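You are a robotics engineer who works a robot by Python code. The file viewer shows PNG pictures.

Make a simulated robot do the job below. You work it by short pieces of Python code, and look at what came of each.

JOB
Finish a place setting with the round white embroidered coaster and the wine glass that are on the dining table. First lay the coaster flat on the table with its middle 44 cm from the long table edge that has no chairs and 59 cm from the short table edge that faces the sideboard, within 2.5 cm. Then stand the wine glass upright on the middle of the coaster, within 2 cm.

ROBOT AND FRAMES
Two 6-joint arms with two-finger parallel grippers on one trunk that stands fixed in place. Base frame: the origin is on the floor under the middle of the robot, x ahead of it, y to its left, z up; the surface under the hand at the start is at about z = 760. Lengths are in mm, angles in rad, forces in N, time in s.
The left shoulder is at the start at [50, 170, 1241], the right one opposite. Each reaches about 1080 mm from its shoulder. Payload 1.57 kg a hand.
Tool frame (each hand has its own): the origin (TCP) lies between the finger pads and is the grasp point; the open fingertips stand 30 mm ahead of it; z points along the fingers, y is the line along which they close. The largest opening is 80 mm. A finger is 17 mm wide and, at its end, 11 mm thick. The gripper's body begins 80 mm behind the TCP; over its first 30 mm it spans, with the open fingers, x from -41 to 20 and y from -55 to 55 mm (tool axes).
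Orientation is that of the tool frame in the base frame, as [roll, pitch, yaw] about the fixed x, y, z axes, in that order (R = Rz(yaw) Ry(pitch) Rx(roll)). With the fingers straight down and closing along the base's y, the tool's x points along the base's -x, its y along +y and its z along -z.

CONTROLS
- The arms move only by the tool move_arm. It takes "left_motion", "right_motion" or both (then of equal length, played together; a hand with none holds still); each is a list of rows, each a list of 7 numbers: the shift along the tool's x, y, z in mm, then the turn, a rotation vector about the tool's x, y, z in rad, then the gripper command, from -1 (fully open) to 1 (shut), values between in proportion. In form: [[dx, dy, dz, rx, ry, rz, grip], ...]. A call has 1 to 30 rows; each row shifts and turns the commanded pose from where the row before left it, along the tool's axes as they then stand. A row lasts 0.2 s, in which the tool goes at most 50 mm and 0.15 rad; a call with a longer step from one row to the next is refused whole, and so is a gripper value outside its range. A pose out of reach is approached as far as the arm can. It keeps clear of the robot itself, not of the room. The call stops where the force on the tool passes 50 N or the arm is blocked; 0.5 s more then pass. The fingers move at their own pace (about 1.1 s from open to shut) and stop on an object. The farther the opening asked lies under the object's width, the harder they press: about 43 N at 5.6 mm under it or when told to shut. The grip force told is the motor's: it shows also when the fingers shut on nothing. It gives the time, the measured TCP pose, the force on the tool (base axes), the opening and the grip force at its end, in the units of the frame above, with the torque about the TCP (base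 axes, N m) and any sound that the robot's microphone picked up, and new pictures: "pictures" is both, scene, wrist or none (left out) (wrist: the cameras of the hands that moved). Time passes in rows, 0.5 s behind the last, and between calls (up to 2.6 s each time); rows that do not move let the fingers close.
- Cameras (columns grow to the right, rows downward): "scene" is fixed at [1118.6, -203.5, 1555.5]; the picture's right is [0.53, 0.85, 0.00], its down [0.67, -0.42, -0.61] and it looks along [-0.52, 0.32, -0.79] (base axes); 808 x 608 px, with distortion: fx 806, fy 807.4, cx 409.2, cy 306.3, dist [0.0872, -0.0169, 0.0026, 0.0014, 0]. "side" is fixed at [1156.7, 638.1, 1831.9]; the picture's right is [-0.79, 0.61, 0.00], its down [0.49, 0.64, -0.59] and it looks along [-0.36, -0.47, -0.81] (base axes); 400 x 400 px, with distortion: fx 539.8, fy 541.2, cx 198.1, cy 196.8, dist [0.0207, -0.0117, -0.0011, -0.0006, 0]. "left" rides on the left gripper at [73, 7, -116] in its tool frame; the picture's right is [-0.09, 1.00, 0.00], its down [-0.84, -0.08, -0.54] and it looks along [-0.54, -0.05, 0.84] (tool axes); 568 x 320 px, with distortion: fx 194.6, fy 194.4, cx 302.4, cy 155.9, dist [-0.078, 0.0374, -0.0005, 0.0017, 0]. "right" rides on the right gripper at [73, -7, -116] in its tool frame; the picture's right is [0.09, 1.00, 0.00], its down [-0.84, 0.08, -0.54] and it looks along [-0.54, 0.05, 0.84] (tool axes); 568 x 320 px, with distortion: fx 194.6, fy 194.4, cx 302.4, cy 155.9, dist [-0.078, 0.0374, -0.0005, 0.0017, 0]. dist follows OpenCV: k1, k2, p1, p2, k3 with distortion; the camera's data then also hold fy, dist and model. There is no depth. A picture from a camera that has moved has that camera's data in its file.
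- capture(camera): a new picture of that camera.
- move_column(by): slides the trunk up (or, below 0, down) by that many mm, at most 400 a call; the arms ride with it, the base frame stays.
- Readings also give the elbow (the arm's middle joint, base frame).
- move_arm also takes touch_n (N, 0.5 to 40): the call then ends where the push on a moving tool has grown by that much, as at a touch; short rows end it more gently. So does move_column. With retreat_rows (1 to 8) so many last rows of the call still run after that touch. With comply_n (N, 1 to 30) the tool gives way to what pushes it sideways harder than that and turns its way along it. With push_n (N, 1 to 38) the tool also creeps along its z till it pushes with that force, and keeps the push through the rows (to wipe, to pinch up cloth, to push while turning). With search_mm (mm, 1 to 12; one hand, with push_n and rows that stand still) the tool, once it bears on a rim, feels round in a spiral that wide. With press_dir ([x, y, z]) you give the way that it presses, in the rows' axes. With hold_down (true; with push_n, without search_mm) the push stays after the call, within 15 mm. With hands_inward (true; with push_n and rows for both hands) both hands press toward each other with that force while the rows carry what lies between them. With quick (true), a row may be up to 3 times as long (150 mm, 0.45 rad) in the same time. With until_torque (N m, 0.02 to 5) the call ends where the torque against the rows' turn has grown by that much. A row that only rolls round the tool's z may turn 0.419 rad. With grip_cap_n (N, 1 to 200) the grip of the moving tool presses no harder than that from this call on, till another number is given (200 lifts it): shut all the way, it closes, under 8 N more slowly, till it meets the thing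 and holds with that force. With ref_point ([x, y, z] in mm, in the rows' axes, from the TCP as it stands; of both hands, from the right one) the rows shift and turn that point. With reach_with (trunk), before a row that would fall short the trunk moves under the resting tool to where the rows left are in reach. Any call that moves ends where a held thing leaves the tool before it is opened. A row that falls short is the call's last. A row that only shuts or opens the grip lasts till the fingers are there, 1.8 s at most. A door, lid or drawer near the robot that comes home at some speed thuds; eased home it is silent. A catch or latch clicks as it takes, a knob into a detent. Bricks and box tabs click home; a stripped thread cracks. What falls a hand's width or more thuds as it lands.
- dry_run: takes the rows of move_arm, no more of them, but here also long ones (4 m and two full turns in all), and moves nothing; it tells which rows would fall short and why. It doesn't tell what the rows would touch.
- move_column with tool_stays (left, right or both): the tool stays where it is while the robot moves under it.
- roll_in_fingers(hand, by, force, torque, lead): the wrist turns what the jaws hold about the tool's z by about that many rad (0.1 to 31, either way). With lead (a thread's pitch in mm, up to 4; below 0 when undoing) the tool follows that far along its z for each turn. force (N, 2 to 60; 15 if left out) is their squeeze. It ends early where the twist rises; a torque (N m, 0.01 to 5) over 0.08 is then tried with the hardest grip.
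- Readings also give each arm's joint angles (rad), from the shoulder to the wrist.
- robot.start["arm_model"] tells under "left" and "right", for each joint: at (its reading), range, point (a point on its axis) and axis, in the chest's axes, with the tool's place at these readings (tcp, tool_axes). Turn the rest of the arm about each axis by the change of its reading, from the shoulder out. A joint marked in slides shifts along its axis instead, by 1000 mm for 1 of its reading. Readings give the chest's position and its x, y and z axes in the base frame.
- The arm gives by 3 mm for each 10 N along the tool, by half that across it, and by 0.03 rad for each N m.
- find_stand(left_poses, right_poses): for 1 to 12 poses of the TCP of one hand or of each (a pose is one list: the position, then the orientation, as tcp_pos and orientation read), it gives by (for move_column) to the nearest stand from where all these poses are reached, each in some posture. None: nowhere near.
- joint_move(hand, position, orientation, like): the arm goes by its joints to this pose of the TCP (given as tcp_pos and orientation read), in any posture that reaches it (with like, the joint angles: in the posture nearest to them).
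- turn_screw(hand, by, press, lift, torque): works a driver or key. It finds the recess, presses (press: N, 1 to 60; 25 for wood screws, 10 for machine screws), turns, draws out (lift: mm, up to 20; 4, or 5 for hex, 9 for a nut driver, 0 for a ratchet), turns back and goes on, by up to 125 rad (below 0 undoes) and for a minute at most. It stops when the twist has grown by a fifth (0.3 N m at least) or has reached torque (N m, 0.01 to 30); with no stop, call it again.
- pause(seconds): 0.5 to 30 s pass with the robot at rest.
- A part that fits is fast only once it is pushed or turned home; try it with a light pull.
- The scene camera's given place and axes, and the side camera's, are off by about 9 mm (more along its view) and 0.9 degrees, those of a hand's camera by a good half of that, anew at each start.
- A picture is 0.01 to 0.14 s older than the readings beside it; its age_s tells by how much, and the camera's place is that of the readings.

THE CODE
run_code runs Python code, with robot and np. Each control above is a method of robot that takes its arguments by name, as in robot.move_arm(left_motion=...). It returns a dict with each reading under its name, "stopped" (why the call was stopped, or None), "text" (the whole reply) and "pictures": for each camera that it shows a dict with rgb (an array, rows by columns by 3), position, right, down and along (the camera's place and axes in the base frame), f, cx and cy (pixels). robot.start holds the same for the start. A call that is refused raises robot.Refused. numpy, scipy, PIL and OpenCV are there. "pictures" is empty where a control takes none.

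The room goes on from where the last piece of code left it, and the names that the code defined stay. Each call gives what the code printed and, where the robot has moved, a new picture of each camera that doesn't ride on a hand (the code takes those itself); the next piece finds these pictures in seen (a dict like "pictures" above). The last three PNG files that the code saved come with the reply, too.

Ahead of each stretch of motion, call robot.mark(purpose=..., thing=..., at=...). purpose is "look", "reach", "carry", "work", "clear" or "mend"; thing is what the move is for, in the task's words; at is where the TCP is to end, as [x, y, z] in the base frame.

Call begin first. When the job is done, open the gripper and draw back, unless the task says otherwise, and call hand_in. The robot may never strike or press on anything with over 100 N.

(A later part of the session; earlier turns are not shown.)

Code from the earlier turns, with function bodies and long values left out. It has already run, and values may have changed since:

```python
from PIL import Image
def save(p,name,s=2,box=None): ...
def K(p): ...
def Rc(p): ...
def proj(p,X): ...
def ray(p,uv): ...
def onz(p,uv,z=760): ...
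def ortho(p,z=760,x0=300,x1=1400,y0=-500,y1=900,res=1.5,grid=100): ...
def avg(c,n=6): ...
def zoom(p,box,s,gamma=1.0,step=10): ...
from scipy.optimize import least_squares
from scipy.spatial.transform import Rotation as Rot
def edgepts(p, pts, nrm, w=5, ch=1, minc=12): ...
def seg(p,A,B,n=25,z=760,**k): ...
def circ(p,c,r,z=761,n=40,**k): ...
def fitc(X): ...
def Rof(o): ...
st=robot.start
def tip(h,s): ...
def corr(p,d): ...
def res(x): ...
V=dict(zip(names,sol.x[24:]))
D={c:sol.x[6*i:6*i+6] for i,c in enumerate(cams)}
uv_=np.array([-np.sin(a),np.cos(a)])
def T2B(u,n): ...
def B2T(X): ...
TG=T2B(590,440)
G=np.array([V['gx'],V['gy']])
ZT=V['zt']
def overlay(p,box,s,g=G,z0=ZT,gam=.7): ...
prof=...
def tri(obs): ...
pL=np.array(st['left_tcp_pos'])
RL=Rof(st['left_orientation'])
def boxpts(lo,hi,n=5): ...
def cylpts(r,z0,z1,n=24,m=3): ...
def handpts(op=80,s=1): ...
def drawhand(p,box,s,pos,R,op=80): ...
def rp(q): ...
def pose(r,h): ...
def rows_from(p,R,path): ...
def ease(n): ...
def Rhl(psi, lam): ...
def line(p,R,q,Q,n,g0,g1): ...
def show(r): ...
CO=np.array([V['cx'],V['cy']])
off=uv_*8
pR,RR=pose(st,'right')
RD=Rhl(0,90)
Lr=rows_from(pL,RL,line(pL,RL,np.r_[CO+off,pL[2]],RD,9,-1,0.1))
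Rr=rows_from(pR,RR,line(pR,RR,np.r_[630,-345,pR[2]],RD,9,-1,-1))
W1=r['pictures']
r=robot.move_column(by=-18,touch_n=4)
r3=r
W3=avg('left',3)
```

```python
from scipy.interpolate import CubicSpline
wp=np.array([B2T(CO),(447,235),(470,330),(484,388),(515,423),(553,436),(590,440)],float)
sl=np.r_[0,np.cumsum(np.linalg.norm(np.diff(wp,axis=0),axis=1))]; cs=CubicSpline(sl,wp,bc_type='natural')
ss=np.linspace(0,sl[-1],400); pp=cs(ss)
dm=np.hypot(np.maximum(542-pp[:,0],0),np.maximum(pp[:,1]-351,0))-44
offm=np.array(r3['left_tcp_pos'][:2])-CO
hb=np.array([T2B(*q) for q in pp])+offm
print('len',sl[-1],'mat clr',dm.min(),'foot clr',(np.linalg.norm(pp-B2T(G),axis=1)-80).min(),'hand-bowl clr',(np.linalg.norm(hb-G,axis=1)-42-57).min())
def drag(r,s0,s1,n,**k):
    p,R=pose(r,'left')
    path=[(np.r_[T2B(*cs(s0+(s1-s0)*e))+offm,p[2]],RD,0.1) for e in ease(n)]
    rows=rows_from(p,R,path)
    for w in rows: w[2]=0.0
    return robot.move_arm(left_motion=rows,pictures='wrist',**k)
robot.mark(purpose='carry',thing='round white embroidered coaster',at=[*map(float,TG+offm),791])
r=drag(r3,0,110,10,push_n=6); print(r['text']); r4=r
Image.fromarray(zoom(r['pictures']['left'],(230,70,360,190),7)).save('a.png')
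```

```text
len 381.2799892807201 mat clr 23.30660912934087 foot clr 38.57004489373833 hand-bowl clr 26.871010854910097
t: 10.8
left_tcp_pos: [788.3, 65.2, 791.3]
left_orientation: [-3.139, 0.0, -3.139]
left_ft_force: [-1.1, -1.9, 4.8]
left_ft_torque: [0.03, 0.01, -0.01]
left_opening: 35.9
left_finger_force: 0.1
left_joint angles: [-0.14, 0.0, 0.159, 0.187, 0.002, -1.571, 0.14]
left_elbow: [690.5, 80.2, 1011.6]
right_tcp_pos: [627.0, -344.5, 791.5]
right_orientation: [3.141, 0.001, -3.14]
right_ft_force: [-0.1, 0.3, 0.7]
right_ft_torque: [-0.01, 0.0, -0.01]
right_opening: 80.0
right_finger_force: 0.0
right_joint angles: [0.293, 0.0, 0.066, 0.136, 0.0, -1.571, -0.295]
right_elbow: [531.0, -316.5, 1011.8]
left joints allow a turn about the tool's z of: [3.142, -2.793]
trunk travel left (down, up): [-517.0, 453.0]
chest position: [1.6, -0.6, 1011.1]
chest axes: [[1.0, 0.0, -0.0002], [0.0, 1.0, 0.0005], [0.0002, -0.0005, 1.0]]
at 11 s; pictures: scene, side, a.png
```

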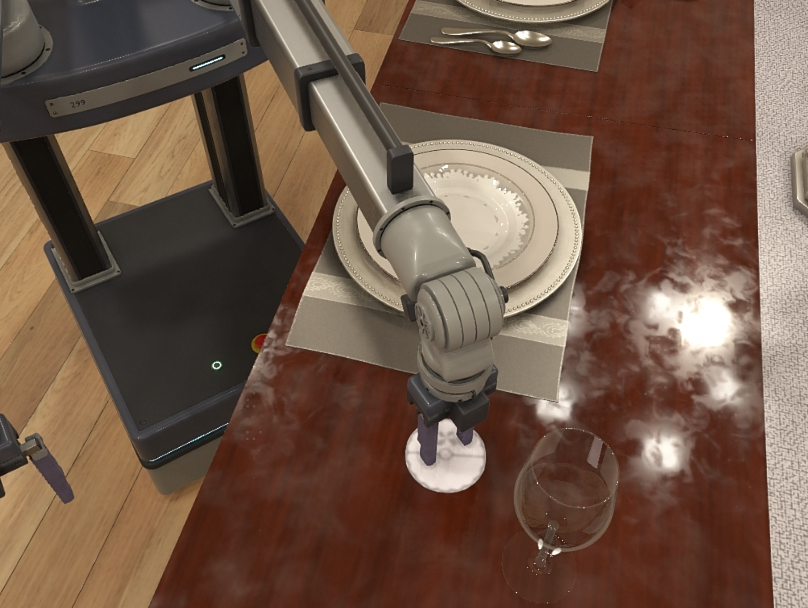

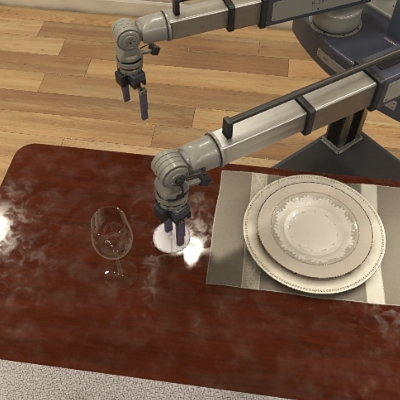

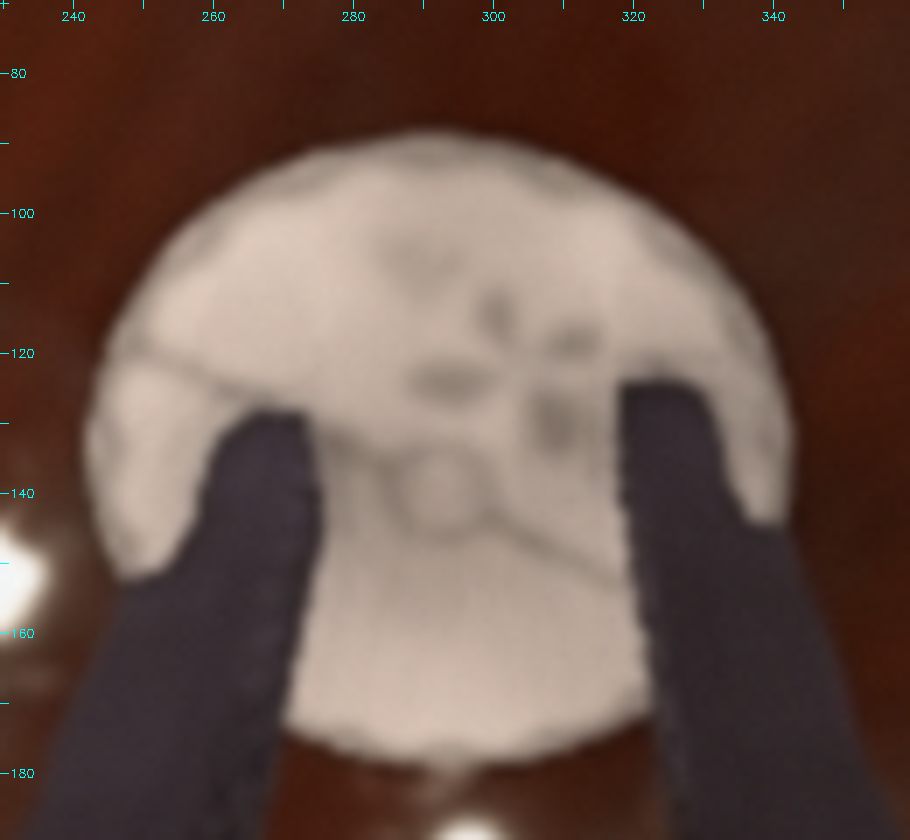

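```python
r=drag(r4,110,sl[-1],22,push_n=6); print(r['text']); r5=r
Image.fromarray(zoom(r['pictures']['left'],(230,70,360,190),7)).save('a.png')
save(r['pictures']['left'],'b.png',2)
print(TG+offm)
```

```text
t: 12.6
left_tcp_pos: [816.5, 115.0, 790.4]
left_orientation: [-3.139, 0.0, -3.139]
left_ft_force: [-0.7, -0.6, 5.1]
left_ft_torque: [0.04, 0.05, 0.01]
left_opening: 35.9
left_finger_force: 0.0
left_joint angles: [-0.072, 0.0, 0.171, 0.199, 0.002, -1.571, 0.072]
left_elbow: [715.1, 118.5, 1012.3]
left hand out of reach, approached as far as the arm can: row 7 (row 7: the arm can't take that pose from this posture; short by 6.0 mm and 0.0 rad)
right_tcp_pos: [627.0, -344.5, 791.6]
right_orientation: [3.141, 0.001, -3.14]
right_ft_force: [-0.2, -0.3, -0.5]
right_ft_torque: [0.01, -0.01, -0.01]
right_opening: 80.0
right_finger_force: 0.0
right_joint angles: [0.293, 0.0, 0.066, 0.136, 0.0, -1.571, -0.295]
right_elbow: [531.0, -316.5, 1011.8]
left joints allow a turn about the tool's z of: [2.967, -2.793]
trunk travel left (down, up): [-517.0, 453.0]
chest position: [1.6, -0.5, 1011.2]
chest axes: [[1.0, -0.0001, -0.0002], [0.0001, 1.0, 0.0004], [0.0002, -0.0004, 1.0]]
[827.97276623 302.95119789]
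at 13 s; pictures: scene, side, a.png, b.png
```

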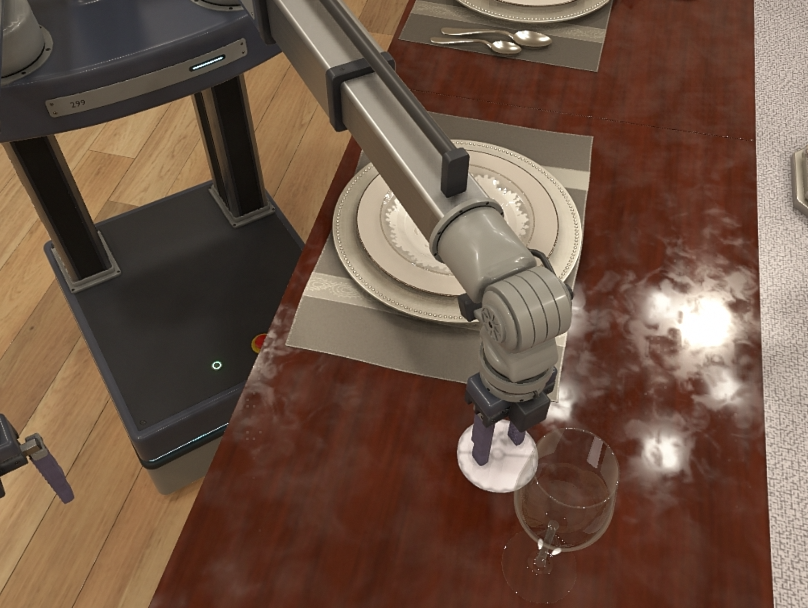

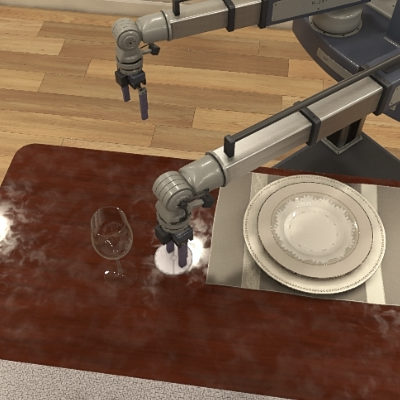

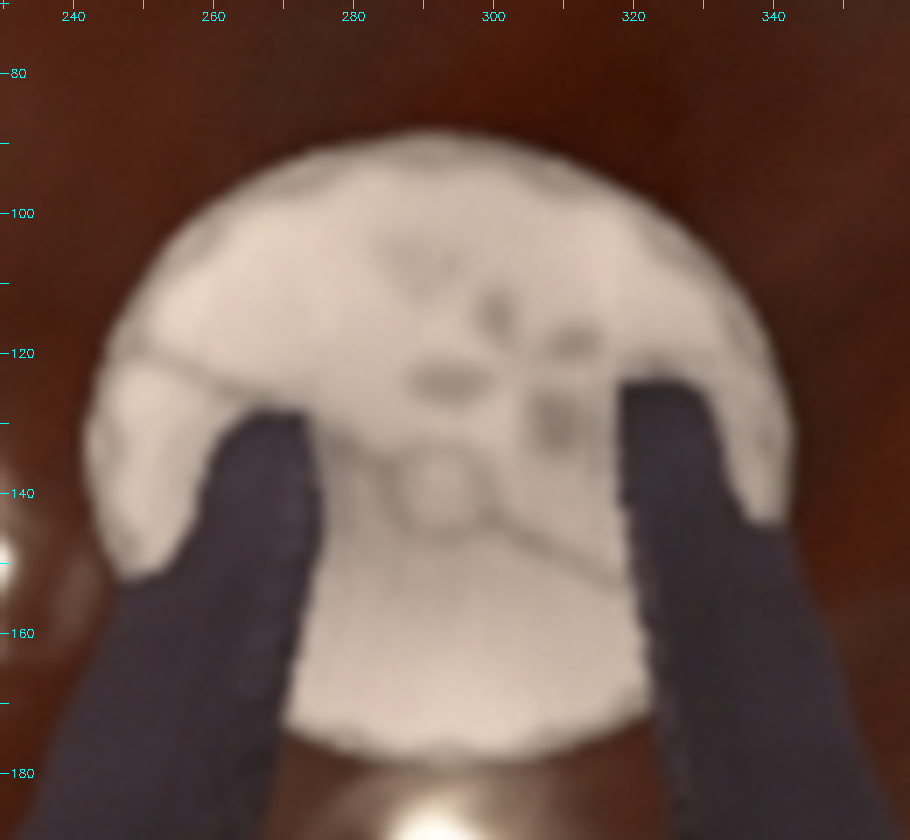

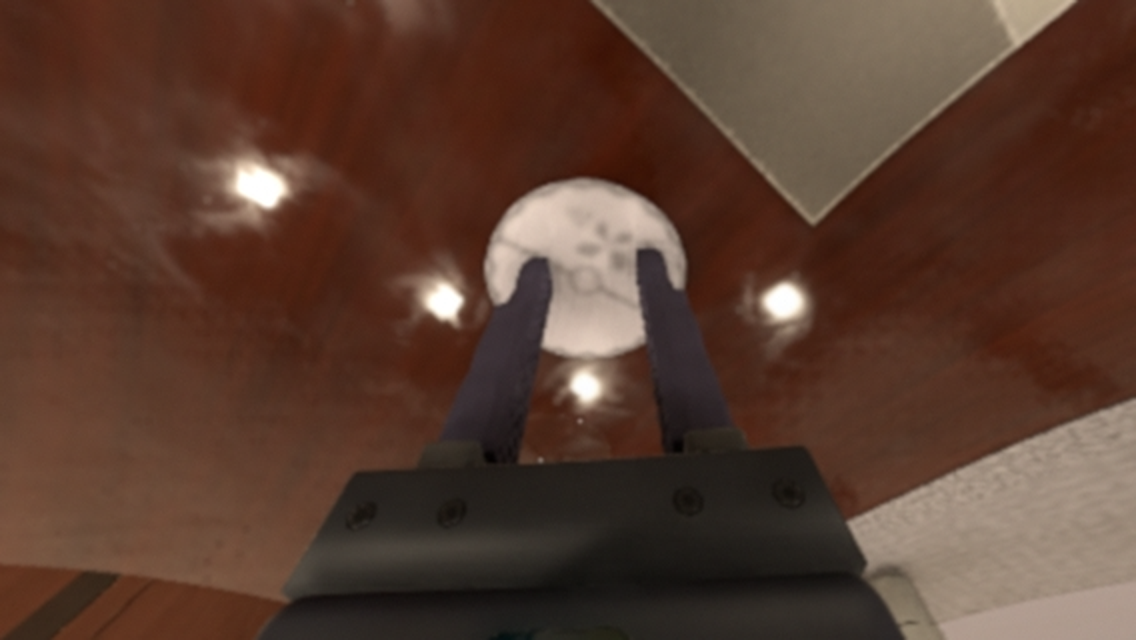

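```python
p,R=pose(r5,'left'); s0=ss[np.linalg.norm(hb-p[:2],axis=1).argmin()]; print(s0)
path=[(np.r_[T2B(*cs(s0+(sl[-1]-s0)*e))+offm,p[2]],RD,0.1) for e in ease(17)]
rows=rows_from(p,R,path)
d=robot.dry_run(left_motion=rows)['text']; print(d)
if d.startswith('every row'):
    r=robot.move_arm(left_motion=rows,pictures='wrist'); print(r['text']); r6=r
    Image.fromarray(zoom(r['pictures']['left'],(230,70,360,190),7)).save('a.png')
    save(r['pictures']['left'],'b.png',2)
```

```text
166.2724765284343
every row is in reach
t: 16.3
left_tcp_pos: [830.5, 304.1, 791.4]
left_orientation: [-3.14, 0.001, 3.133]
left_ft_force: [1.8, -0.7, 6.1]
left_ft_torque: [0.0, -0.03, 0.03]
left_opening: 36.0
left_finger_force: 0.1
left_joint angles: [0.169, 0.0, 0.182, 0.209, 0.002, -1.569, -0.178]
left_elbow: [728.6, 288.6, 1009.8]
right_tcp_pos: [627.1, -344.3, 791.6]
right_orientation: [3.141, 0.001, -3.14]
right_ft_force: [0.2, 0.7, 0.0]
right_ft_torque: [-0.02, 0.0, -0.01]
right_opening: 80.0
right_finger_force: 0.0
right_joint angles: [0.293, 0.0, 0.066, 0.136, 0.0, -1.571, -0.295]
right_elbow: [531.0, -316.5, 1011.8]
left joints allow a turn about the tool's z of: [2.793, -3.142]
trunk travel left (down, up): [-517.0, 453.0]
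chest position: [1.6, -0.4, 1011.2]
chest axes: [[1.0, 0.0, -0.0003], [0.0, 1.0, 0.0003], [0.0003, -0.0003, 1.0]]
at 16 s; pictures: scene, side, a.png, b.png
```

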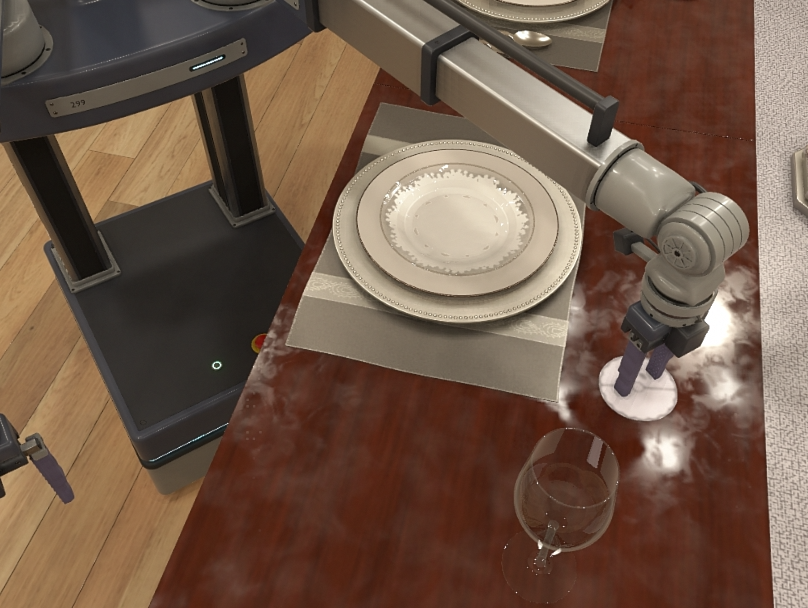

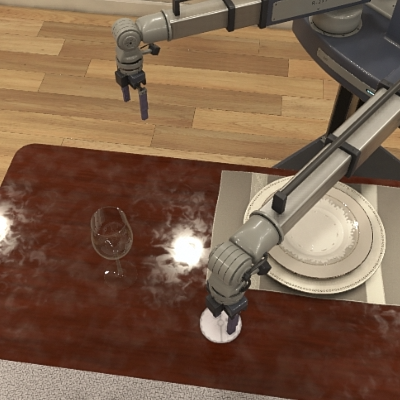

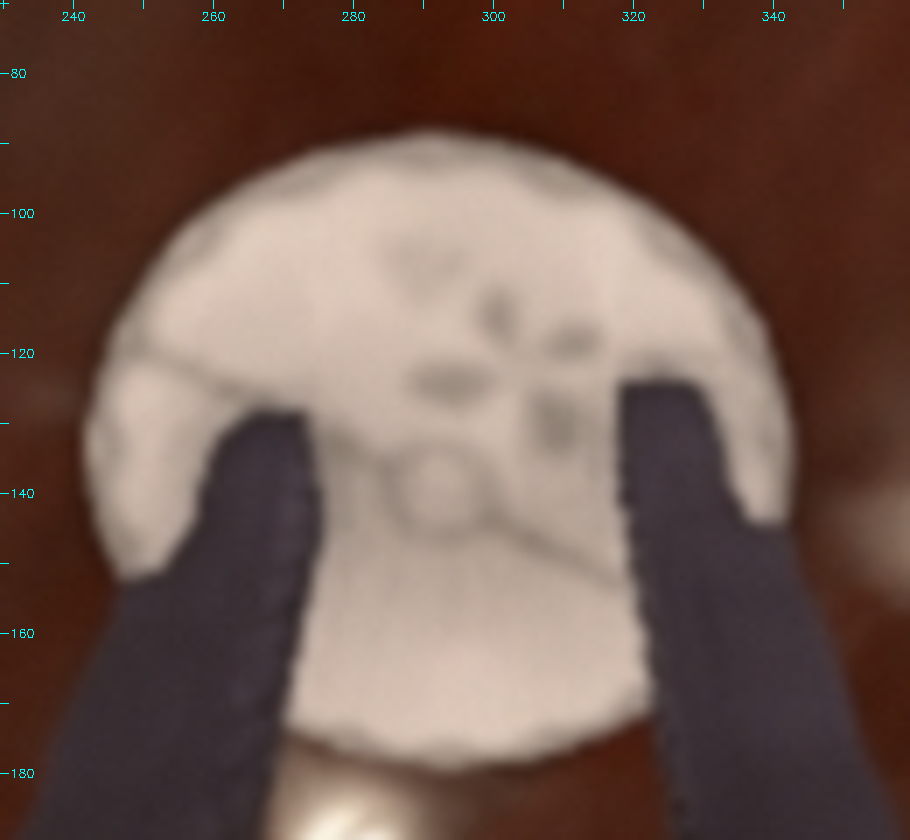

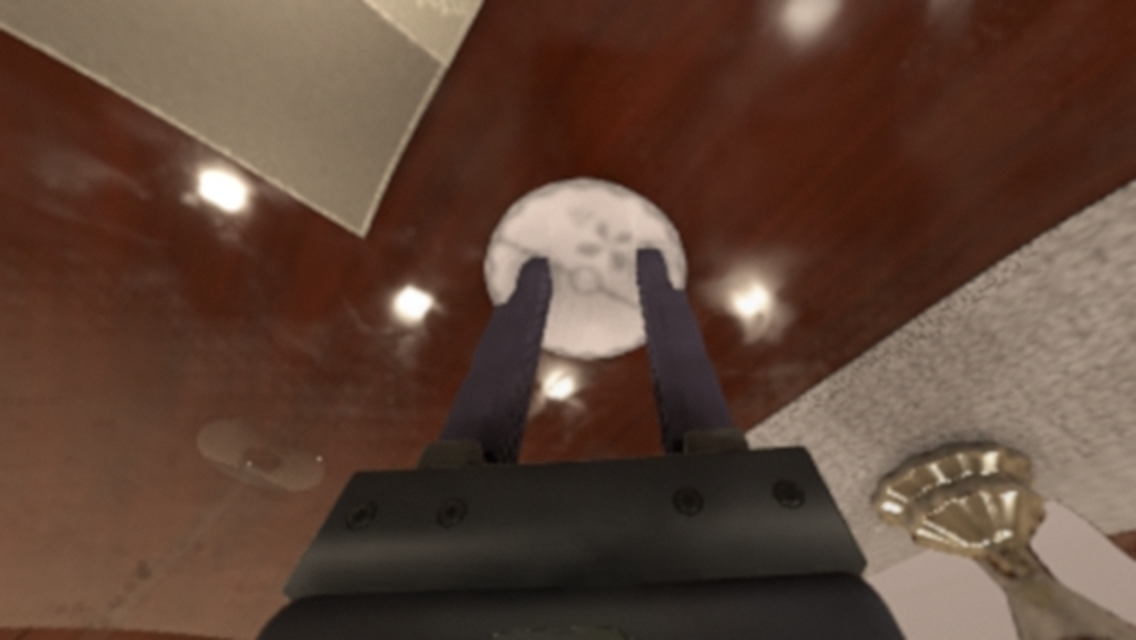

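```python
def coaster_now():
    out={}
    for c in('scene','side'):
        p=corr(avg(c,3),D[c]); e=circ(p,TG+[2,1],44,z=762,n=60,w=5)
        X=onz(p,e,ZT+1.5)
        q=least_squares(lambda q:np.hypot(X[:,0]-q[0],X[:,1]-q[1])-V['cr'],TG,loss='cauchy',f_scale=.7).x
        out[c]=q; print(c,q.round(1),B2T(q).round(1))
    return out
cn=coaster_now()
# kinematics: wrist centre 220 mm behind the TCP, on the arm's level
PL=np.array([524,252.]); 
ph=np.array([h for h,_ in prof]); pr=np.array([x for _,x in prof])
gs=np.c_[np.interp(np.linspace(2,214,200),ph,pr),np.linspace(2,214,200)]
def clear(pos,R,op,g=G,z0=ZT):
    o={}
    parts=handpts(op)
    for k,X in parts.items():
        Xw=pos+X@R.T; rr=np.linalg.norm(Xw[:,:2]-g,axis=1); hh=Xw[:,2]-z0
        d=np.min(np.hypot(rr[:,None]-gs[:,0],hh[:,None]-gs[:,1]),1)
        d[(rr<np.interp(hh,ph,pr))&(hh<214)]*=-1
        dp=np.hypot(np.maximum(np.linalg.norm(Xw[:,:2]-PL,axis=1)-164,0),np.maximum(Xw[:,2]-ZT-50+30*(np.linalg.norm(Xw[:,:2]-PL,axis=1)>140),0))
        o[k]=(round(d.min()),round((Xw[:,2]-ZT).min()),round(dp.min()))
    return o
for lam in(22,25,28):
  for h in(62,70):
    for psi,g in((20,G),(20,TG),(35,TG)):
        R=Rhl(psi,lam); pos=np.r_[g,ZT+h]-10*R[:,2]
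        print(lam,h,psi,(pos-220*R[:,2]).round(),clear(pos,R,60,g))
```

```text
scene [835.4 294.8] [586.3 439.4]
side [835.3 295.3] [586.8 439.7]
22 62 20 [741.  -1. 909.] {'cam': (105, 15, 160), 'body': (28, 77, 207), 'rail': (45, 77, 181), 'flange': (56, 70, 185), 'link': (90, 79, 166), 'f1': (26, 46, 210), 'f2': (26, 46, 264)}
22 62 20 [633. 225. 909.] {'cam': (105, 15, 0), 'body': (28, 77, 74), 'rail': (45, 77, 72), 'flange': (56, 70, 55), 'link': (90, 79, 41), 'f1': (26, 46, 88), 'f2': (26, 46, 100)}
22 62 35 [659. 175. 909.] {'cam': (105, 15, 0), 'body': (28, 77, 78), 'rail': (45, 77, 70), 'flange': (56, 70, 62), 'link': (90, 79, 54), 'f1': (26, 46, 85), 'f2': (26, 46, 115)}
22 70 20 [741.  -1. 917.] {'cam': (107, 23, 160), 'body': (27, 85, 210), 'rail': (42, 85, 184), 'flange': (56, 78, 189), 'link': (90, 87, 171), 'f1': (25, 54, 213), 'f2': (25, 54, 266)}
22 70 20 [633. 225. 917.] {'cam': (107, 23, 0), 'body': (27, 85, 81), 'rail': (42, 85, 80), 'flange': (56, 78, 63), 'link': (90, 87, 49), 'f1': (25, 54, 94), 'f2': (25, 54, 106)}
22 70 35 [659. 175. 917.] {'cam': (107, 23, 6), 'body': (27, 85, 85), 'rail': (42, 85, 77), 'flange': (56, 78, 69), 'link': (90, 87, 62), 'f1': (25, 54, 92), 'f2': (25, 54, 120)}
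25 62 20 [745.   1. 920.] {'cam': (108, 24, 159), 'body': (24, 82, 210), 'rail': (41, 82, 185), 'flange': (51, 76, 190), 'link': (84, 88, 174), 'f1': (26, 45, 213), 'f2': (26, 45, 266)}
25 62 20 [637. 227. 920.] {'cam': (108, 24, 0), 'body': (24, 82, 80), 'rail': (41, 82, 78), 'flange': (51, 76, 62), 'link': (84, 88, 52), 'f1': (26, 45, 92), 'f2': (26, 45, 104)}
25 62 35 [663. 178. 920.] {'cam': (108, 24, 7), 'body': (24, 82, 84), 'rail': (41, 82, 75), 'flange': (51, 76, 68), 'link': (84, 88, 70), 'f1': (26, 45, 90), 'f2': (26, 45, 118)}
25 70 20 [745.   1. 928.] {'cam': (111, 32, 160), 'body': (23, 90, 213), 'rail': (38, 90, 188), 'flange': (52, 84, 193), 'link': (85, 96, 179), 'f1': (23, 53, 216), 'f2': (23, 53, 269)}
25 70 20 [637. 227. 928.] {'cam': (111, 32, 0), 'body': (23, 90, 87), 'rail': (38, 90, 86), 'flange': (52, 84, 69), 'link': (85, 96, 60), 'f1': (23, 53, 99), 'f2': (23, 53, 110)}
25 70 35 [663. 178. 928.] {'cam': (111, 32, 14), 'body': (23, 90, 91), 'rail': (38, 90, 82), 'flange': (52, 84, 75), 'link': (85, 96, 78), 'f1': (23, 53, 96), 'f2': (23, 53, 123)}
28 62 20 [750.   3. 930.] {'cam': (112, 34, 159), 'body': (19, 87, 213), 'rail': (37, 87, 188), 'flange': (47, 83, 194), 'link': (79, 96, 182), 'f1': (26, 45, 215), 'f2': (26, 45, 268)}
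28 62 20 [642. 228. 930.] {'cam': (112, 34, 0), 'body': (19, 87, 86), 'rail': (37, 87, 84), 'flange': (47, 83, 68), 'link': (79, 96, 62), 'f1': (26, 45, 97), 'f2': (26, 45, 108)}
28 62 35 [667. 181. 930.] {'cam': (112, 34, 15), 'body': (19, 87, 89), 'rail': (37, 87, 80), 'flange': (47, 83, 74), 'link': (79, 96, 78), 'f1': (26, 45, 94), 'f2': (26, 45, 122)}
28 70 20 [750.   3. 938.] {'cam': (115, 42, 160), 'body': (18, 95, 217), 'rail': (34, 95, 192), 'flange': (47, 91, 198), 'link': (80, 104, 187), 'f1': (22, 53, 218), 'f2': (22, 53, 271)}
28 70 20 [642. 228. 938.] {'cam': (115, 42, 0), 'body': (18, 95, 93), 'rail': (34, 95, 91), 'flange': (47, 91, 76), 'link': (80, 104, 70), 'f1': (22, 53, 103), 'f2': (22, 53, 114)}
28 70 35 [667. 181. 938.] {'cam': (115, 42, 23), 'body': (18, 95, 96), 'rail': (34, 95, 87), 'flange': (47, 91, 81), 'link': (80, 104, 86), 'f1': (22, 53, 101), 'f2': (22, 53, 127)}
at 16 s; pictures: none, as the robot has not moved
```

```python
CC=(cn['scene']+cn['side'])/2
LAM=26; PSI0=20; PSI1=46; HG=68
def hd(psi): return np.array([np.cos(np.radians(psi)),np.sin(np.radians(psi))])
PRE=G-95*hd(PSI0)
def transit(p,n=16):
    zw=p[2]+220; path=[]; c1=np.array([815,200.]); c2=PRE-np.array([65,5.])
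    for e in ease(n):
        xy=(1-e)**3*p[:2]+3*e*(1-e)**2*c1+3*e*e*(1-e)*c2+e**3*PRE
        lam=90+(LAM-90)*e
        path.append((np.r_[xy,zw-220*np.sin(np.radians(lam))],Rhl(PSI0*e,lam),0.1+(-0.2-0.1)*e))
    return path
p,R=pose(r6,'left')
for q,Q,g in transit(p+[0,0,15]):
    o=clear(q,Q,40*(1-g)); print(q.round(),[min(v[i] for v in o.values()) for i in range(3)])
rows=rows_from(p,R,transit(p)); print(np.abs(np.array(rows)).max(0)); print(robot.dry_run(left_motion=rows)['text'])
Q=Rhl(PSI0,LAM)
for z in(930,910,890,860,832):
    o=clear(np.r_[PRE,z],Q,48); print(z,[min(v[i] for v in o.values()) for i in range(3)])
```

```text
[830. 301. 806.] [158, 16, 134]
[829. 292. 807.] [152, 16, 133]
[826. 277. 807.] [143, 16, 129]
[823. 255. 809.] [131, 18, 121]
[819. 228. 813.] [118, 21, 114]
[816. 197. 819.] [108, 28, 109]
[813. 164. 828.] [95, 37, 105]
[811. 131. 840.] [90, 49, 106]
[812. 101. 854.] [77, 64, 114]
[815.  77. 869.] [66, 81, 125]
[821.  59. 884.] [55, 98, 137]
[829.  48. 899.] [46, 114, 148]
[837.  42. 912.] [39, 128, 158]
[845.  40. 922.] [33, 129, 165]
[850.  40. 928.] [29, 130, 169]
[852.  40. 930.] [27, 131, 171]
[1.41173186e+01 3.27224783e+01 1.40347034e+01 2.20810948e-02
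 1.08948459e-01 3.02065137e-02 2.00000000e-01]
every row is in reach
930 [27, 131, 171]
910 [27, 111, 158]
890 [30, 91, 147]
860 [43, 61, 134]
832 [61, 33, 128]
at 16 s; pictures: scene, side
```

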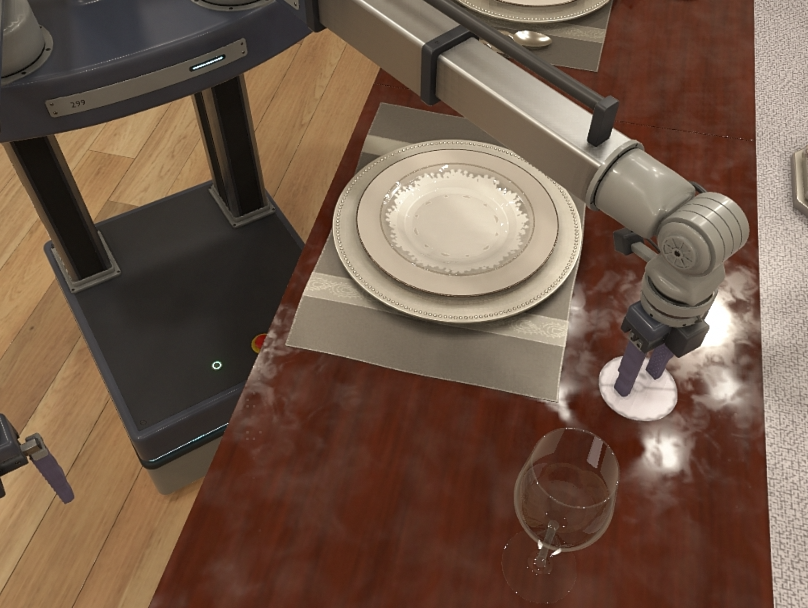

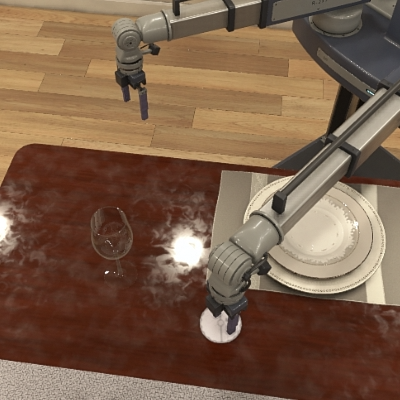

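```python
robot.mark(purpose='clear',thing='round white embroidered coaster',at=[830.5,304,808])
r=robot.move_column(by=17); print(r['stopped'],r['left_tcp_pos'],r['left_orientation'],r['left_ft_force'])
GR=np.r_[G,ZT+HG]-10*Rhl(PSI0,LAM)[:,2]
if r['stopped'] is None and abs(r['left_ft_force'][2])<2:
    robot.mark(purpose='reach',thing='wine glass',at=[*map(float,GR)])
    p,R=pose(r,'left')
    r=robot.move_arm(left_motion=rows_from(p,R,transit(p)),pictures='wrist'); print(r['text']); r7=r
    print('rot err',Rot.from_matrix(pose(r,'left')[1]@Rhl(PSI0,LAM).T).as_rotvec())
    W7=avg('left',4); save(W7,'a.png',2)
```

```text
None [829.8, 303.2, 808.7] [3.14, -0.001, 3.132] [-0.1, -0.9, 0.1]
t: 20.6
left_tcp_pos: [854.1, 39.8, 930.9]
left_orientation: [3.136, 1.115, -2.795]
left_ft_force: [0.3, 0.5, 0.6]
left_ft_torque: [-0.01, -0.03, 0.0]
left_opening: 47.1
left_finger_force: 0.0
left_joint angles: [-0.311, 0.0, 0.112, 0.138, -0.902, -0.785, 1.059]
left_elbow: [571.5, 2.6, 1029.7]
right_tcp_pos: [627.5, -344.3, 807.8]
right_orientation: [3.141, 0.001, -3.14]
right_ft_force: [-0.5, 0.5, 0.0]
right_ft_torque: [0.01, 0.01, 0.04]
right_opening: 80.0
right_finger_force: 0.0
right_joint angles: [0.293, 0.0, 0.066, 0.136, 0.0, -1.571, -0.293]
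right_elbow: [530.5, -315.9, 1028.5]
left joints allow a turn about the tool's z of: [4.014, -1.92]
trunk travel left (down, up): [-534.0, 436.0]
chest position: [0.9, -0.7, 1027.8]
chest axes: [[1.0, 0.0, -0.0006], [0.0, 1.0, 0.0005], [0.0006, -0.0005, 1.0]]
rot err [0.00162422 0.00272769 0.00255098]
at 21 s; pictures: scene, side, a.png
```

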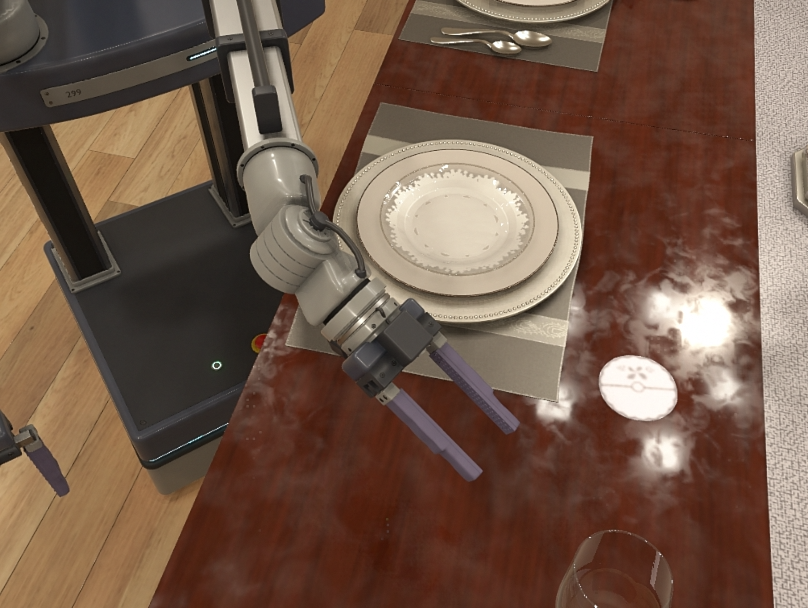

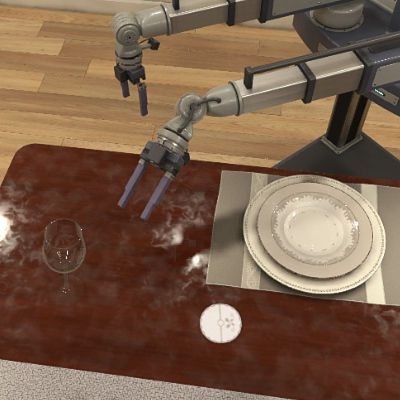

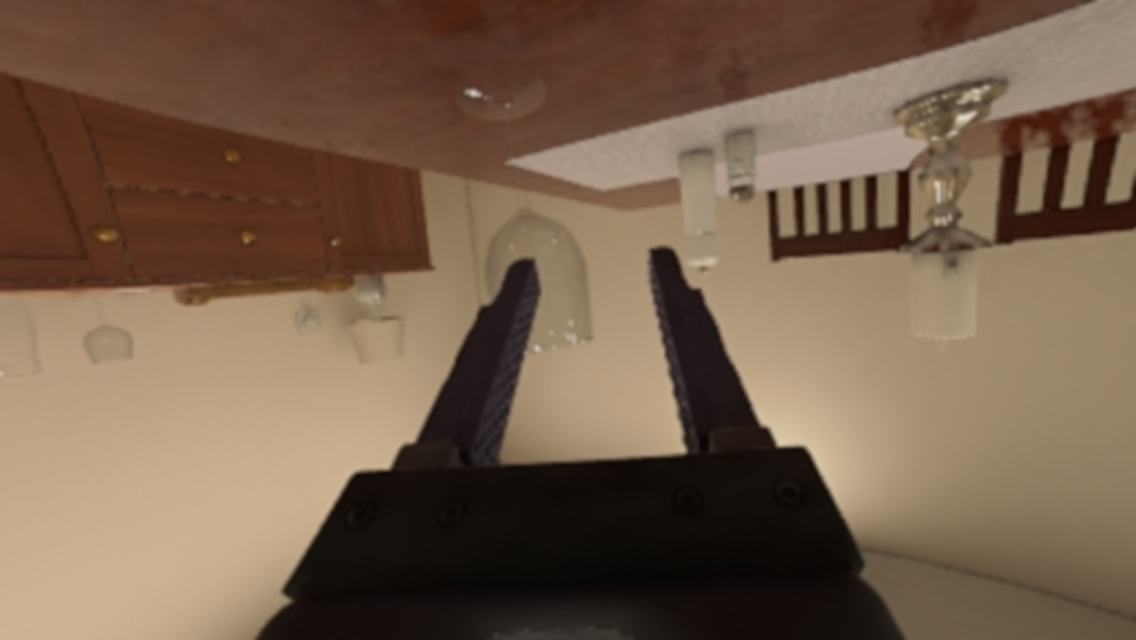

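```python
Sc=corr(avg('scene',5),D['scene']); Sd=corr(avg('side',6),D['side'])
print('change vs last picture',np.abs(Sc['rgb'].astype(int)-seen['scene']['rgb'])[520:608,540:690].mean(),np.abs(Sc['rgb'].astype(int)-seen['scene']['rgb'])[520:608,340:490].mean())
Image.fromarray(zoom(Sc,(540,510,700,608),6,.7)).save('a.png')
Image.fromarray(zoom(Sd,(25,205,110,320),8,.7)).save('b.png')
Image.fromarray(zoom(W7,(210,25,320,190),6,.8)).save('c.png')
```

```text
change vs last picture 9.049242424242424 0.7508838383838384
at 23 s; pictures: a.png, b.png, c.png
```

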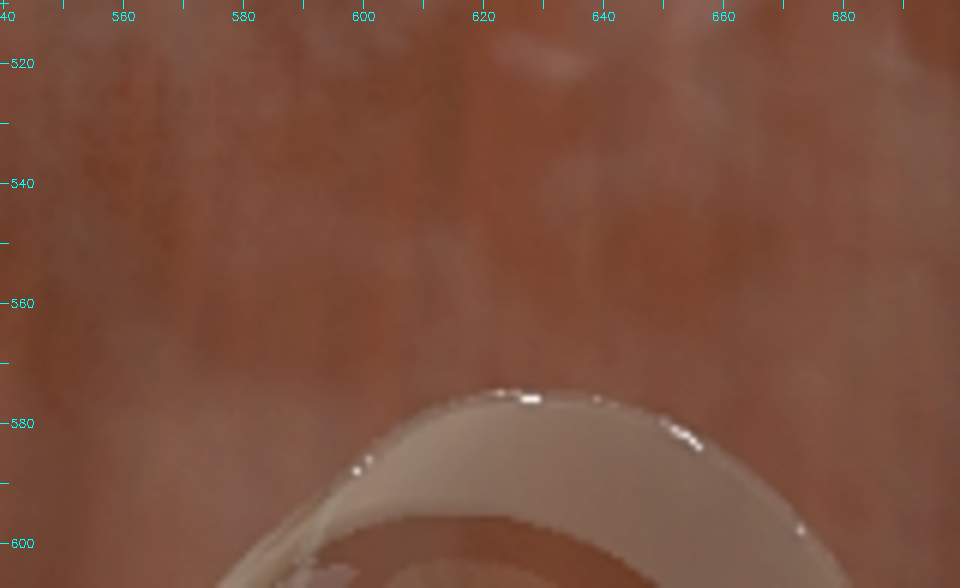

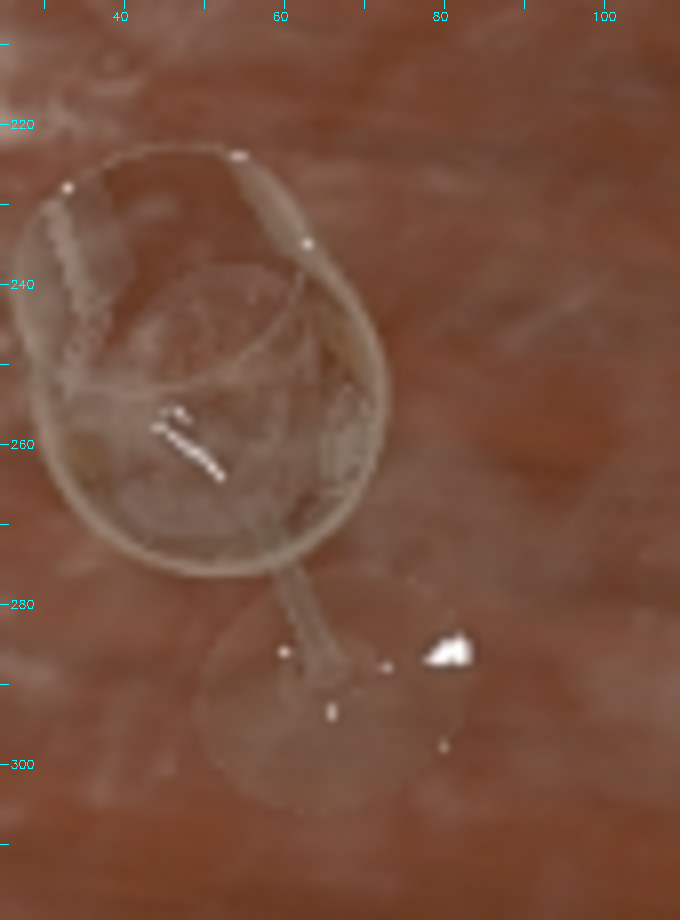

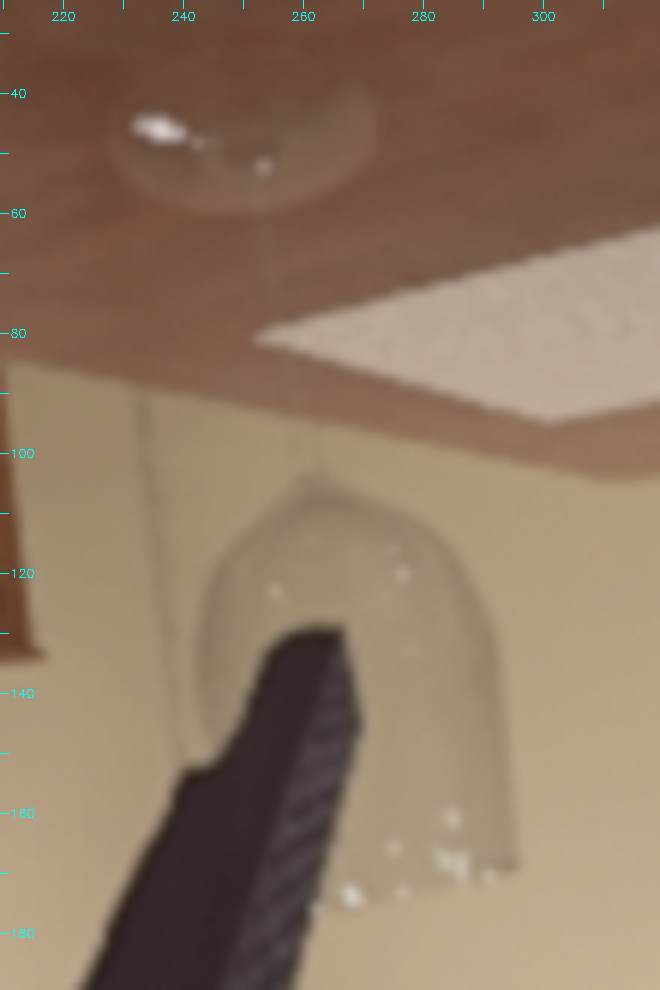

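```python
Sc2=corr(avg('scene',4),D['scene']); Sd2=corr(avg('side',6),D['side']); W8=avg('left',4)
print('change',np.abs(Sd2['rgb'].astype(int)-Sd['rgb'])[220:310,25:90].mean(),np.abs(Sd2['rgb'].astype(int)-Sd['rgb'])[220:310,100:165].mean())
rimS2=np.array([(599,588),(601,586),(623,575),(628,576),(639,576),(652,581),(656,584),(673,598)],float)
rimD2=np.array([(33,228),(54.4,224),(63,235),(46,222.8),(41,253.3),(55,249),(26.5,240)],float)
footD2=np.array([(49.3,292),(64,306.2),(80,297.8),(83.3,290),(70,276.3),(54,302.5)],float)
def rg(q):
    return np.concatenate([np.hypot(*(onz(p,e,ZT+h)[:,:2]-q).T)-R for p,e,h,R in[(Sc,rimS2,V['gh'],V['grim']),(Sd,rimD2,V['gh'],V['grim']),(Sd,footD2,2,V['gfoot'])]])
s=least_squares(rg,[1050,10]); G2=s.x; print(G2,B2T(G2),s.fun.round(1),'moved',G2-G,np.linalg.norm(G2-G))
print('dist from shoulders',np.linalg.norm(G2-[50,170]),np.linalg.norm(G2-[50,-170]))
Image.fromarray(overlay(Sd2,(15,205,110,320),8,G2)).save('a.png')
Image.fromarray(overlay(W8,(190,25,320,190),6,G2,gam=.8)).save('b.png')
save(Sd2,'c.png',2)
```

```text
change 0.35356125356125356 0.3503703703703704
[1055.70643017   34.10456657] [246.20878795 411.13693204] [-0.  -0.   0.6 -0.4  0.5  0.1 -0.5 -0.3  0.5  0.8  0.5  0.9 -0.9 -0.5
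 -0.6  0.8  1.4  0.3  0.3 -1.9  0.6] moved [114.68229858 -38.12633525] 120.85382512574144
dist from shoulders 1014.8462900955714 1026.2086034453826
at 23 s; pictures: a.png, b.png, c.png
```

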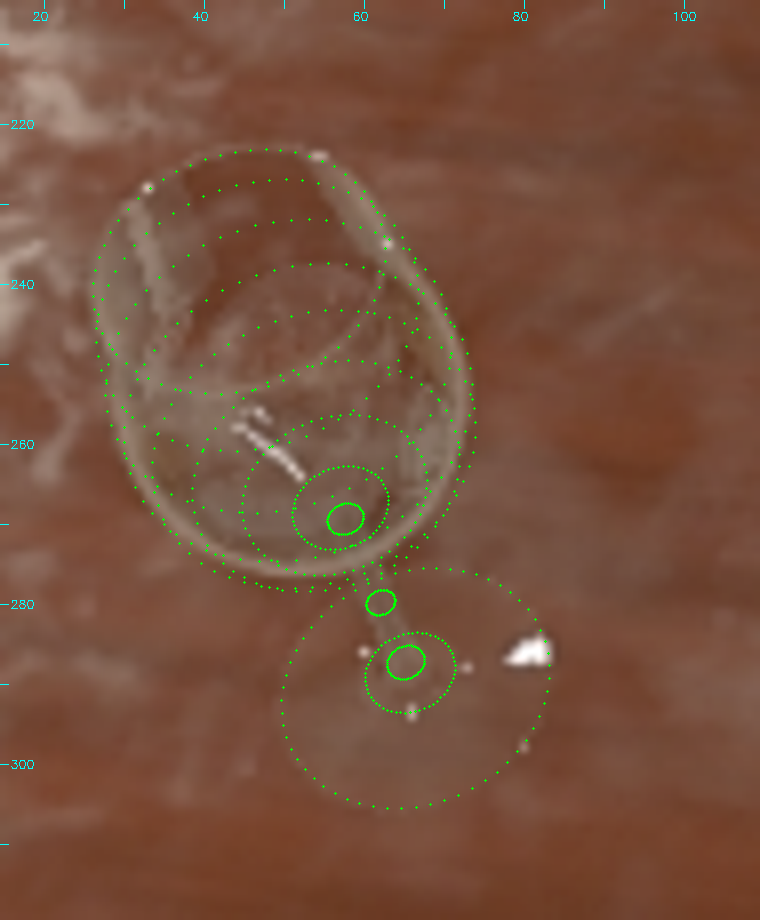

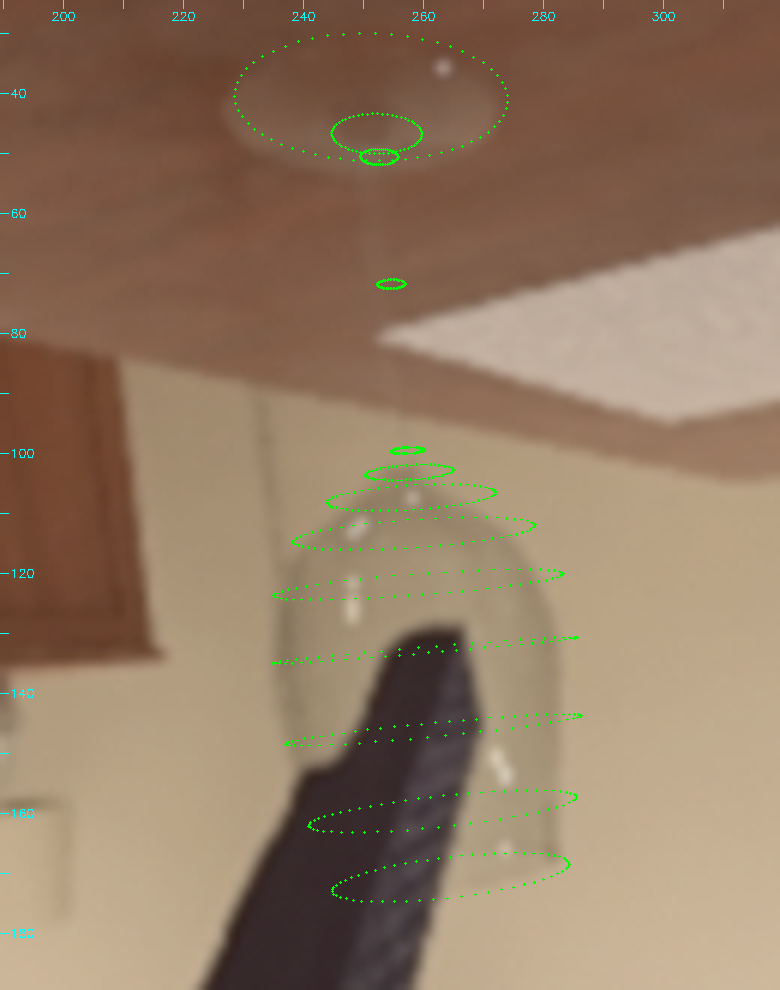

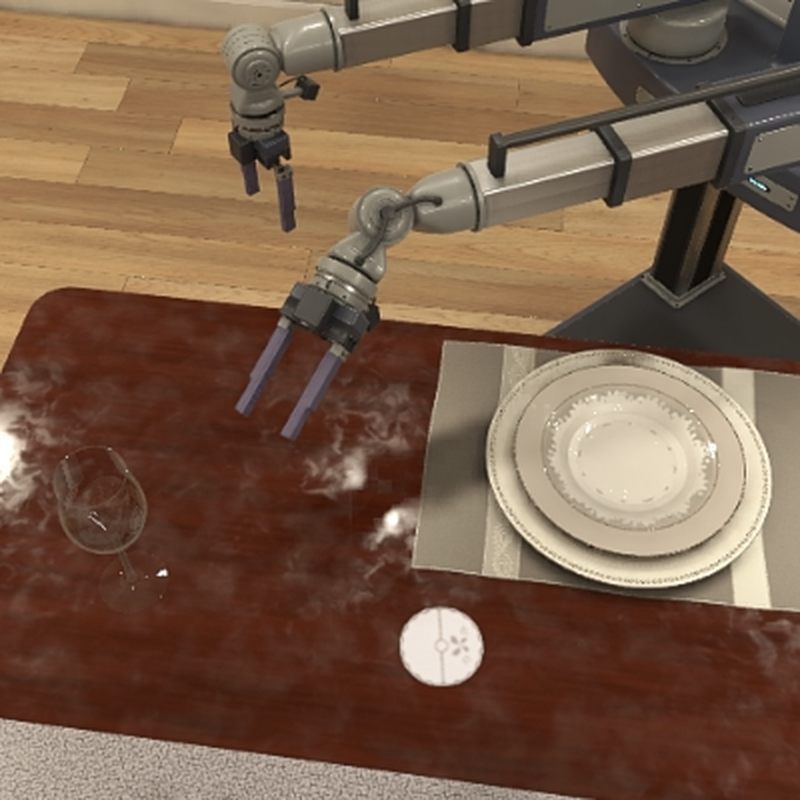

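```python
PSI0=10; Q0=Rhl(PSI0,LAM); GR=np.r_[G2,ZT+HG]-10*Q0[:,2]; print(GR)
robot.mark(purpose='reach',thing='wine glass',at=[*map(float,GR)])
r=robot.move_column(by=float(GR[2]-r7['left_tcp_pos'][2])); print(r['stopped'],r['left_tcp_pos'],r['left_orientation'],r['left_ft_force'],r['right_ft_force'],[l for l in r['text'].split('\n') if 'sound' in l.lower() or 'heard' in l.lower()])
r8=r; W9=avg('left',3)
Sd3=corr(avg('side',4),D['side']); ch=np.abs(Sd3['rgb'].astype(int)-Sd['rgb'])[220:310,25:90].mean(); print('change',ch)
p,R=pose(r,'left'); PRE=np.r_[G2-85*hd(PSI0),p[2]]
path=line(p,R,PRE,Q0,9,-0.2,-0.2)
print([min(v[0] for v in clear(q,Q,48,G2).values()) for q,Q,g in path])
rows=rows_from(p,R,path); d=robot.dry_run(left_motion=rows)['text']; print(d)
if r['stopped'] is None and ch<1.0 and d.startswith('every'):
    r=robot.move_arm(left_motion=rows); print(r['text']); r9=r
    W10=avg('left',5)
    Image.fromarray(overlay(W10,(200,50,400,250),5,G2,gam=.8)).save('a.png'); save(W10,'b.png',2)
else: save(W9,'b.png',2)
```

```text
[1046.85503672   32.54382708  832.83578783]
None [854.4, 39.4, 833.3] [3.136, 1.116, -2.792] [0.6, 0.2, -0.7] [0.8, -0.2, 0.2] []
change 0.8569230769230769
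[134, 126, 113, 98, 83, 70, 61, 56, 54]
every row is in reach
t: 27.1
left_tcp_pos: [972.8, 19.6, 834.4]
left_orientation: [3.137, 1.115, -2.966]
left_ft_force: [-0.1, -0.6, 0.1]
left_ft_torque: [0.06, 0.02, 0.02]
left_opening: 47.1
left_finger_force: 0.0
left_joint angles: [-0.25, 0.0, 0.162, 0.187, -0.705, -0.613, 0.805]
left_elbow: [680.3, 11.4, 929.2]
right_tcp_pos: [627.0, -344.2, 710.0]
right_orientation: [3.141, 0.001, -3.14]
right_ft_force: [1.0, 0.3, 0.4]
right_ft_torque: [0.0, 0.02, -0.02]
right_opening: 80.0
right_finger_force: 0.0
right_joint angles: [0.293, 0.0, 0.066, 0.136, 0.0, -1.571, -0.295]
right_elbow: [530.5, -317.2, 932.8]
left joints allow a turn about the tool's z of: [3.665, -2.094]
trunk travel left (down, up): [-436.0, 534.0]
chest position: [0.8, -0.3, 930.7]
chest axes: [[1.0, 0.0, -0.0007], [0.0, 1.0, 0.0005], [0.0007, -0.0005, 1.0]]
at 27 s; pictures: scene, side, a.png, b.png
```

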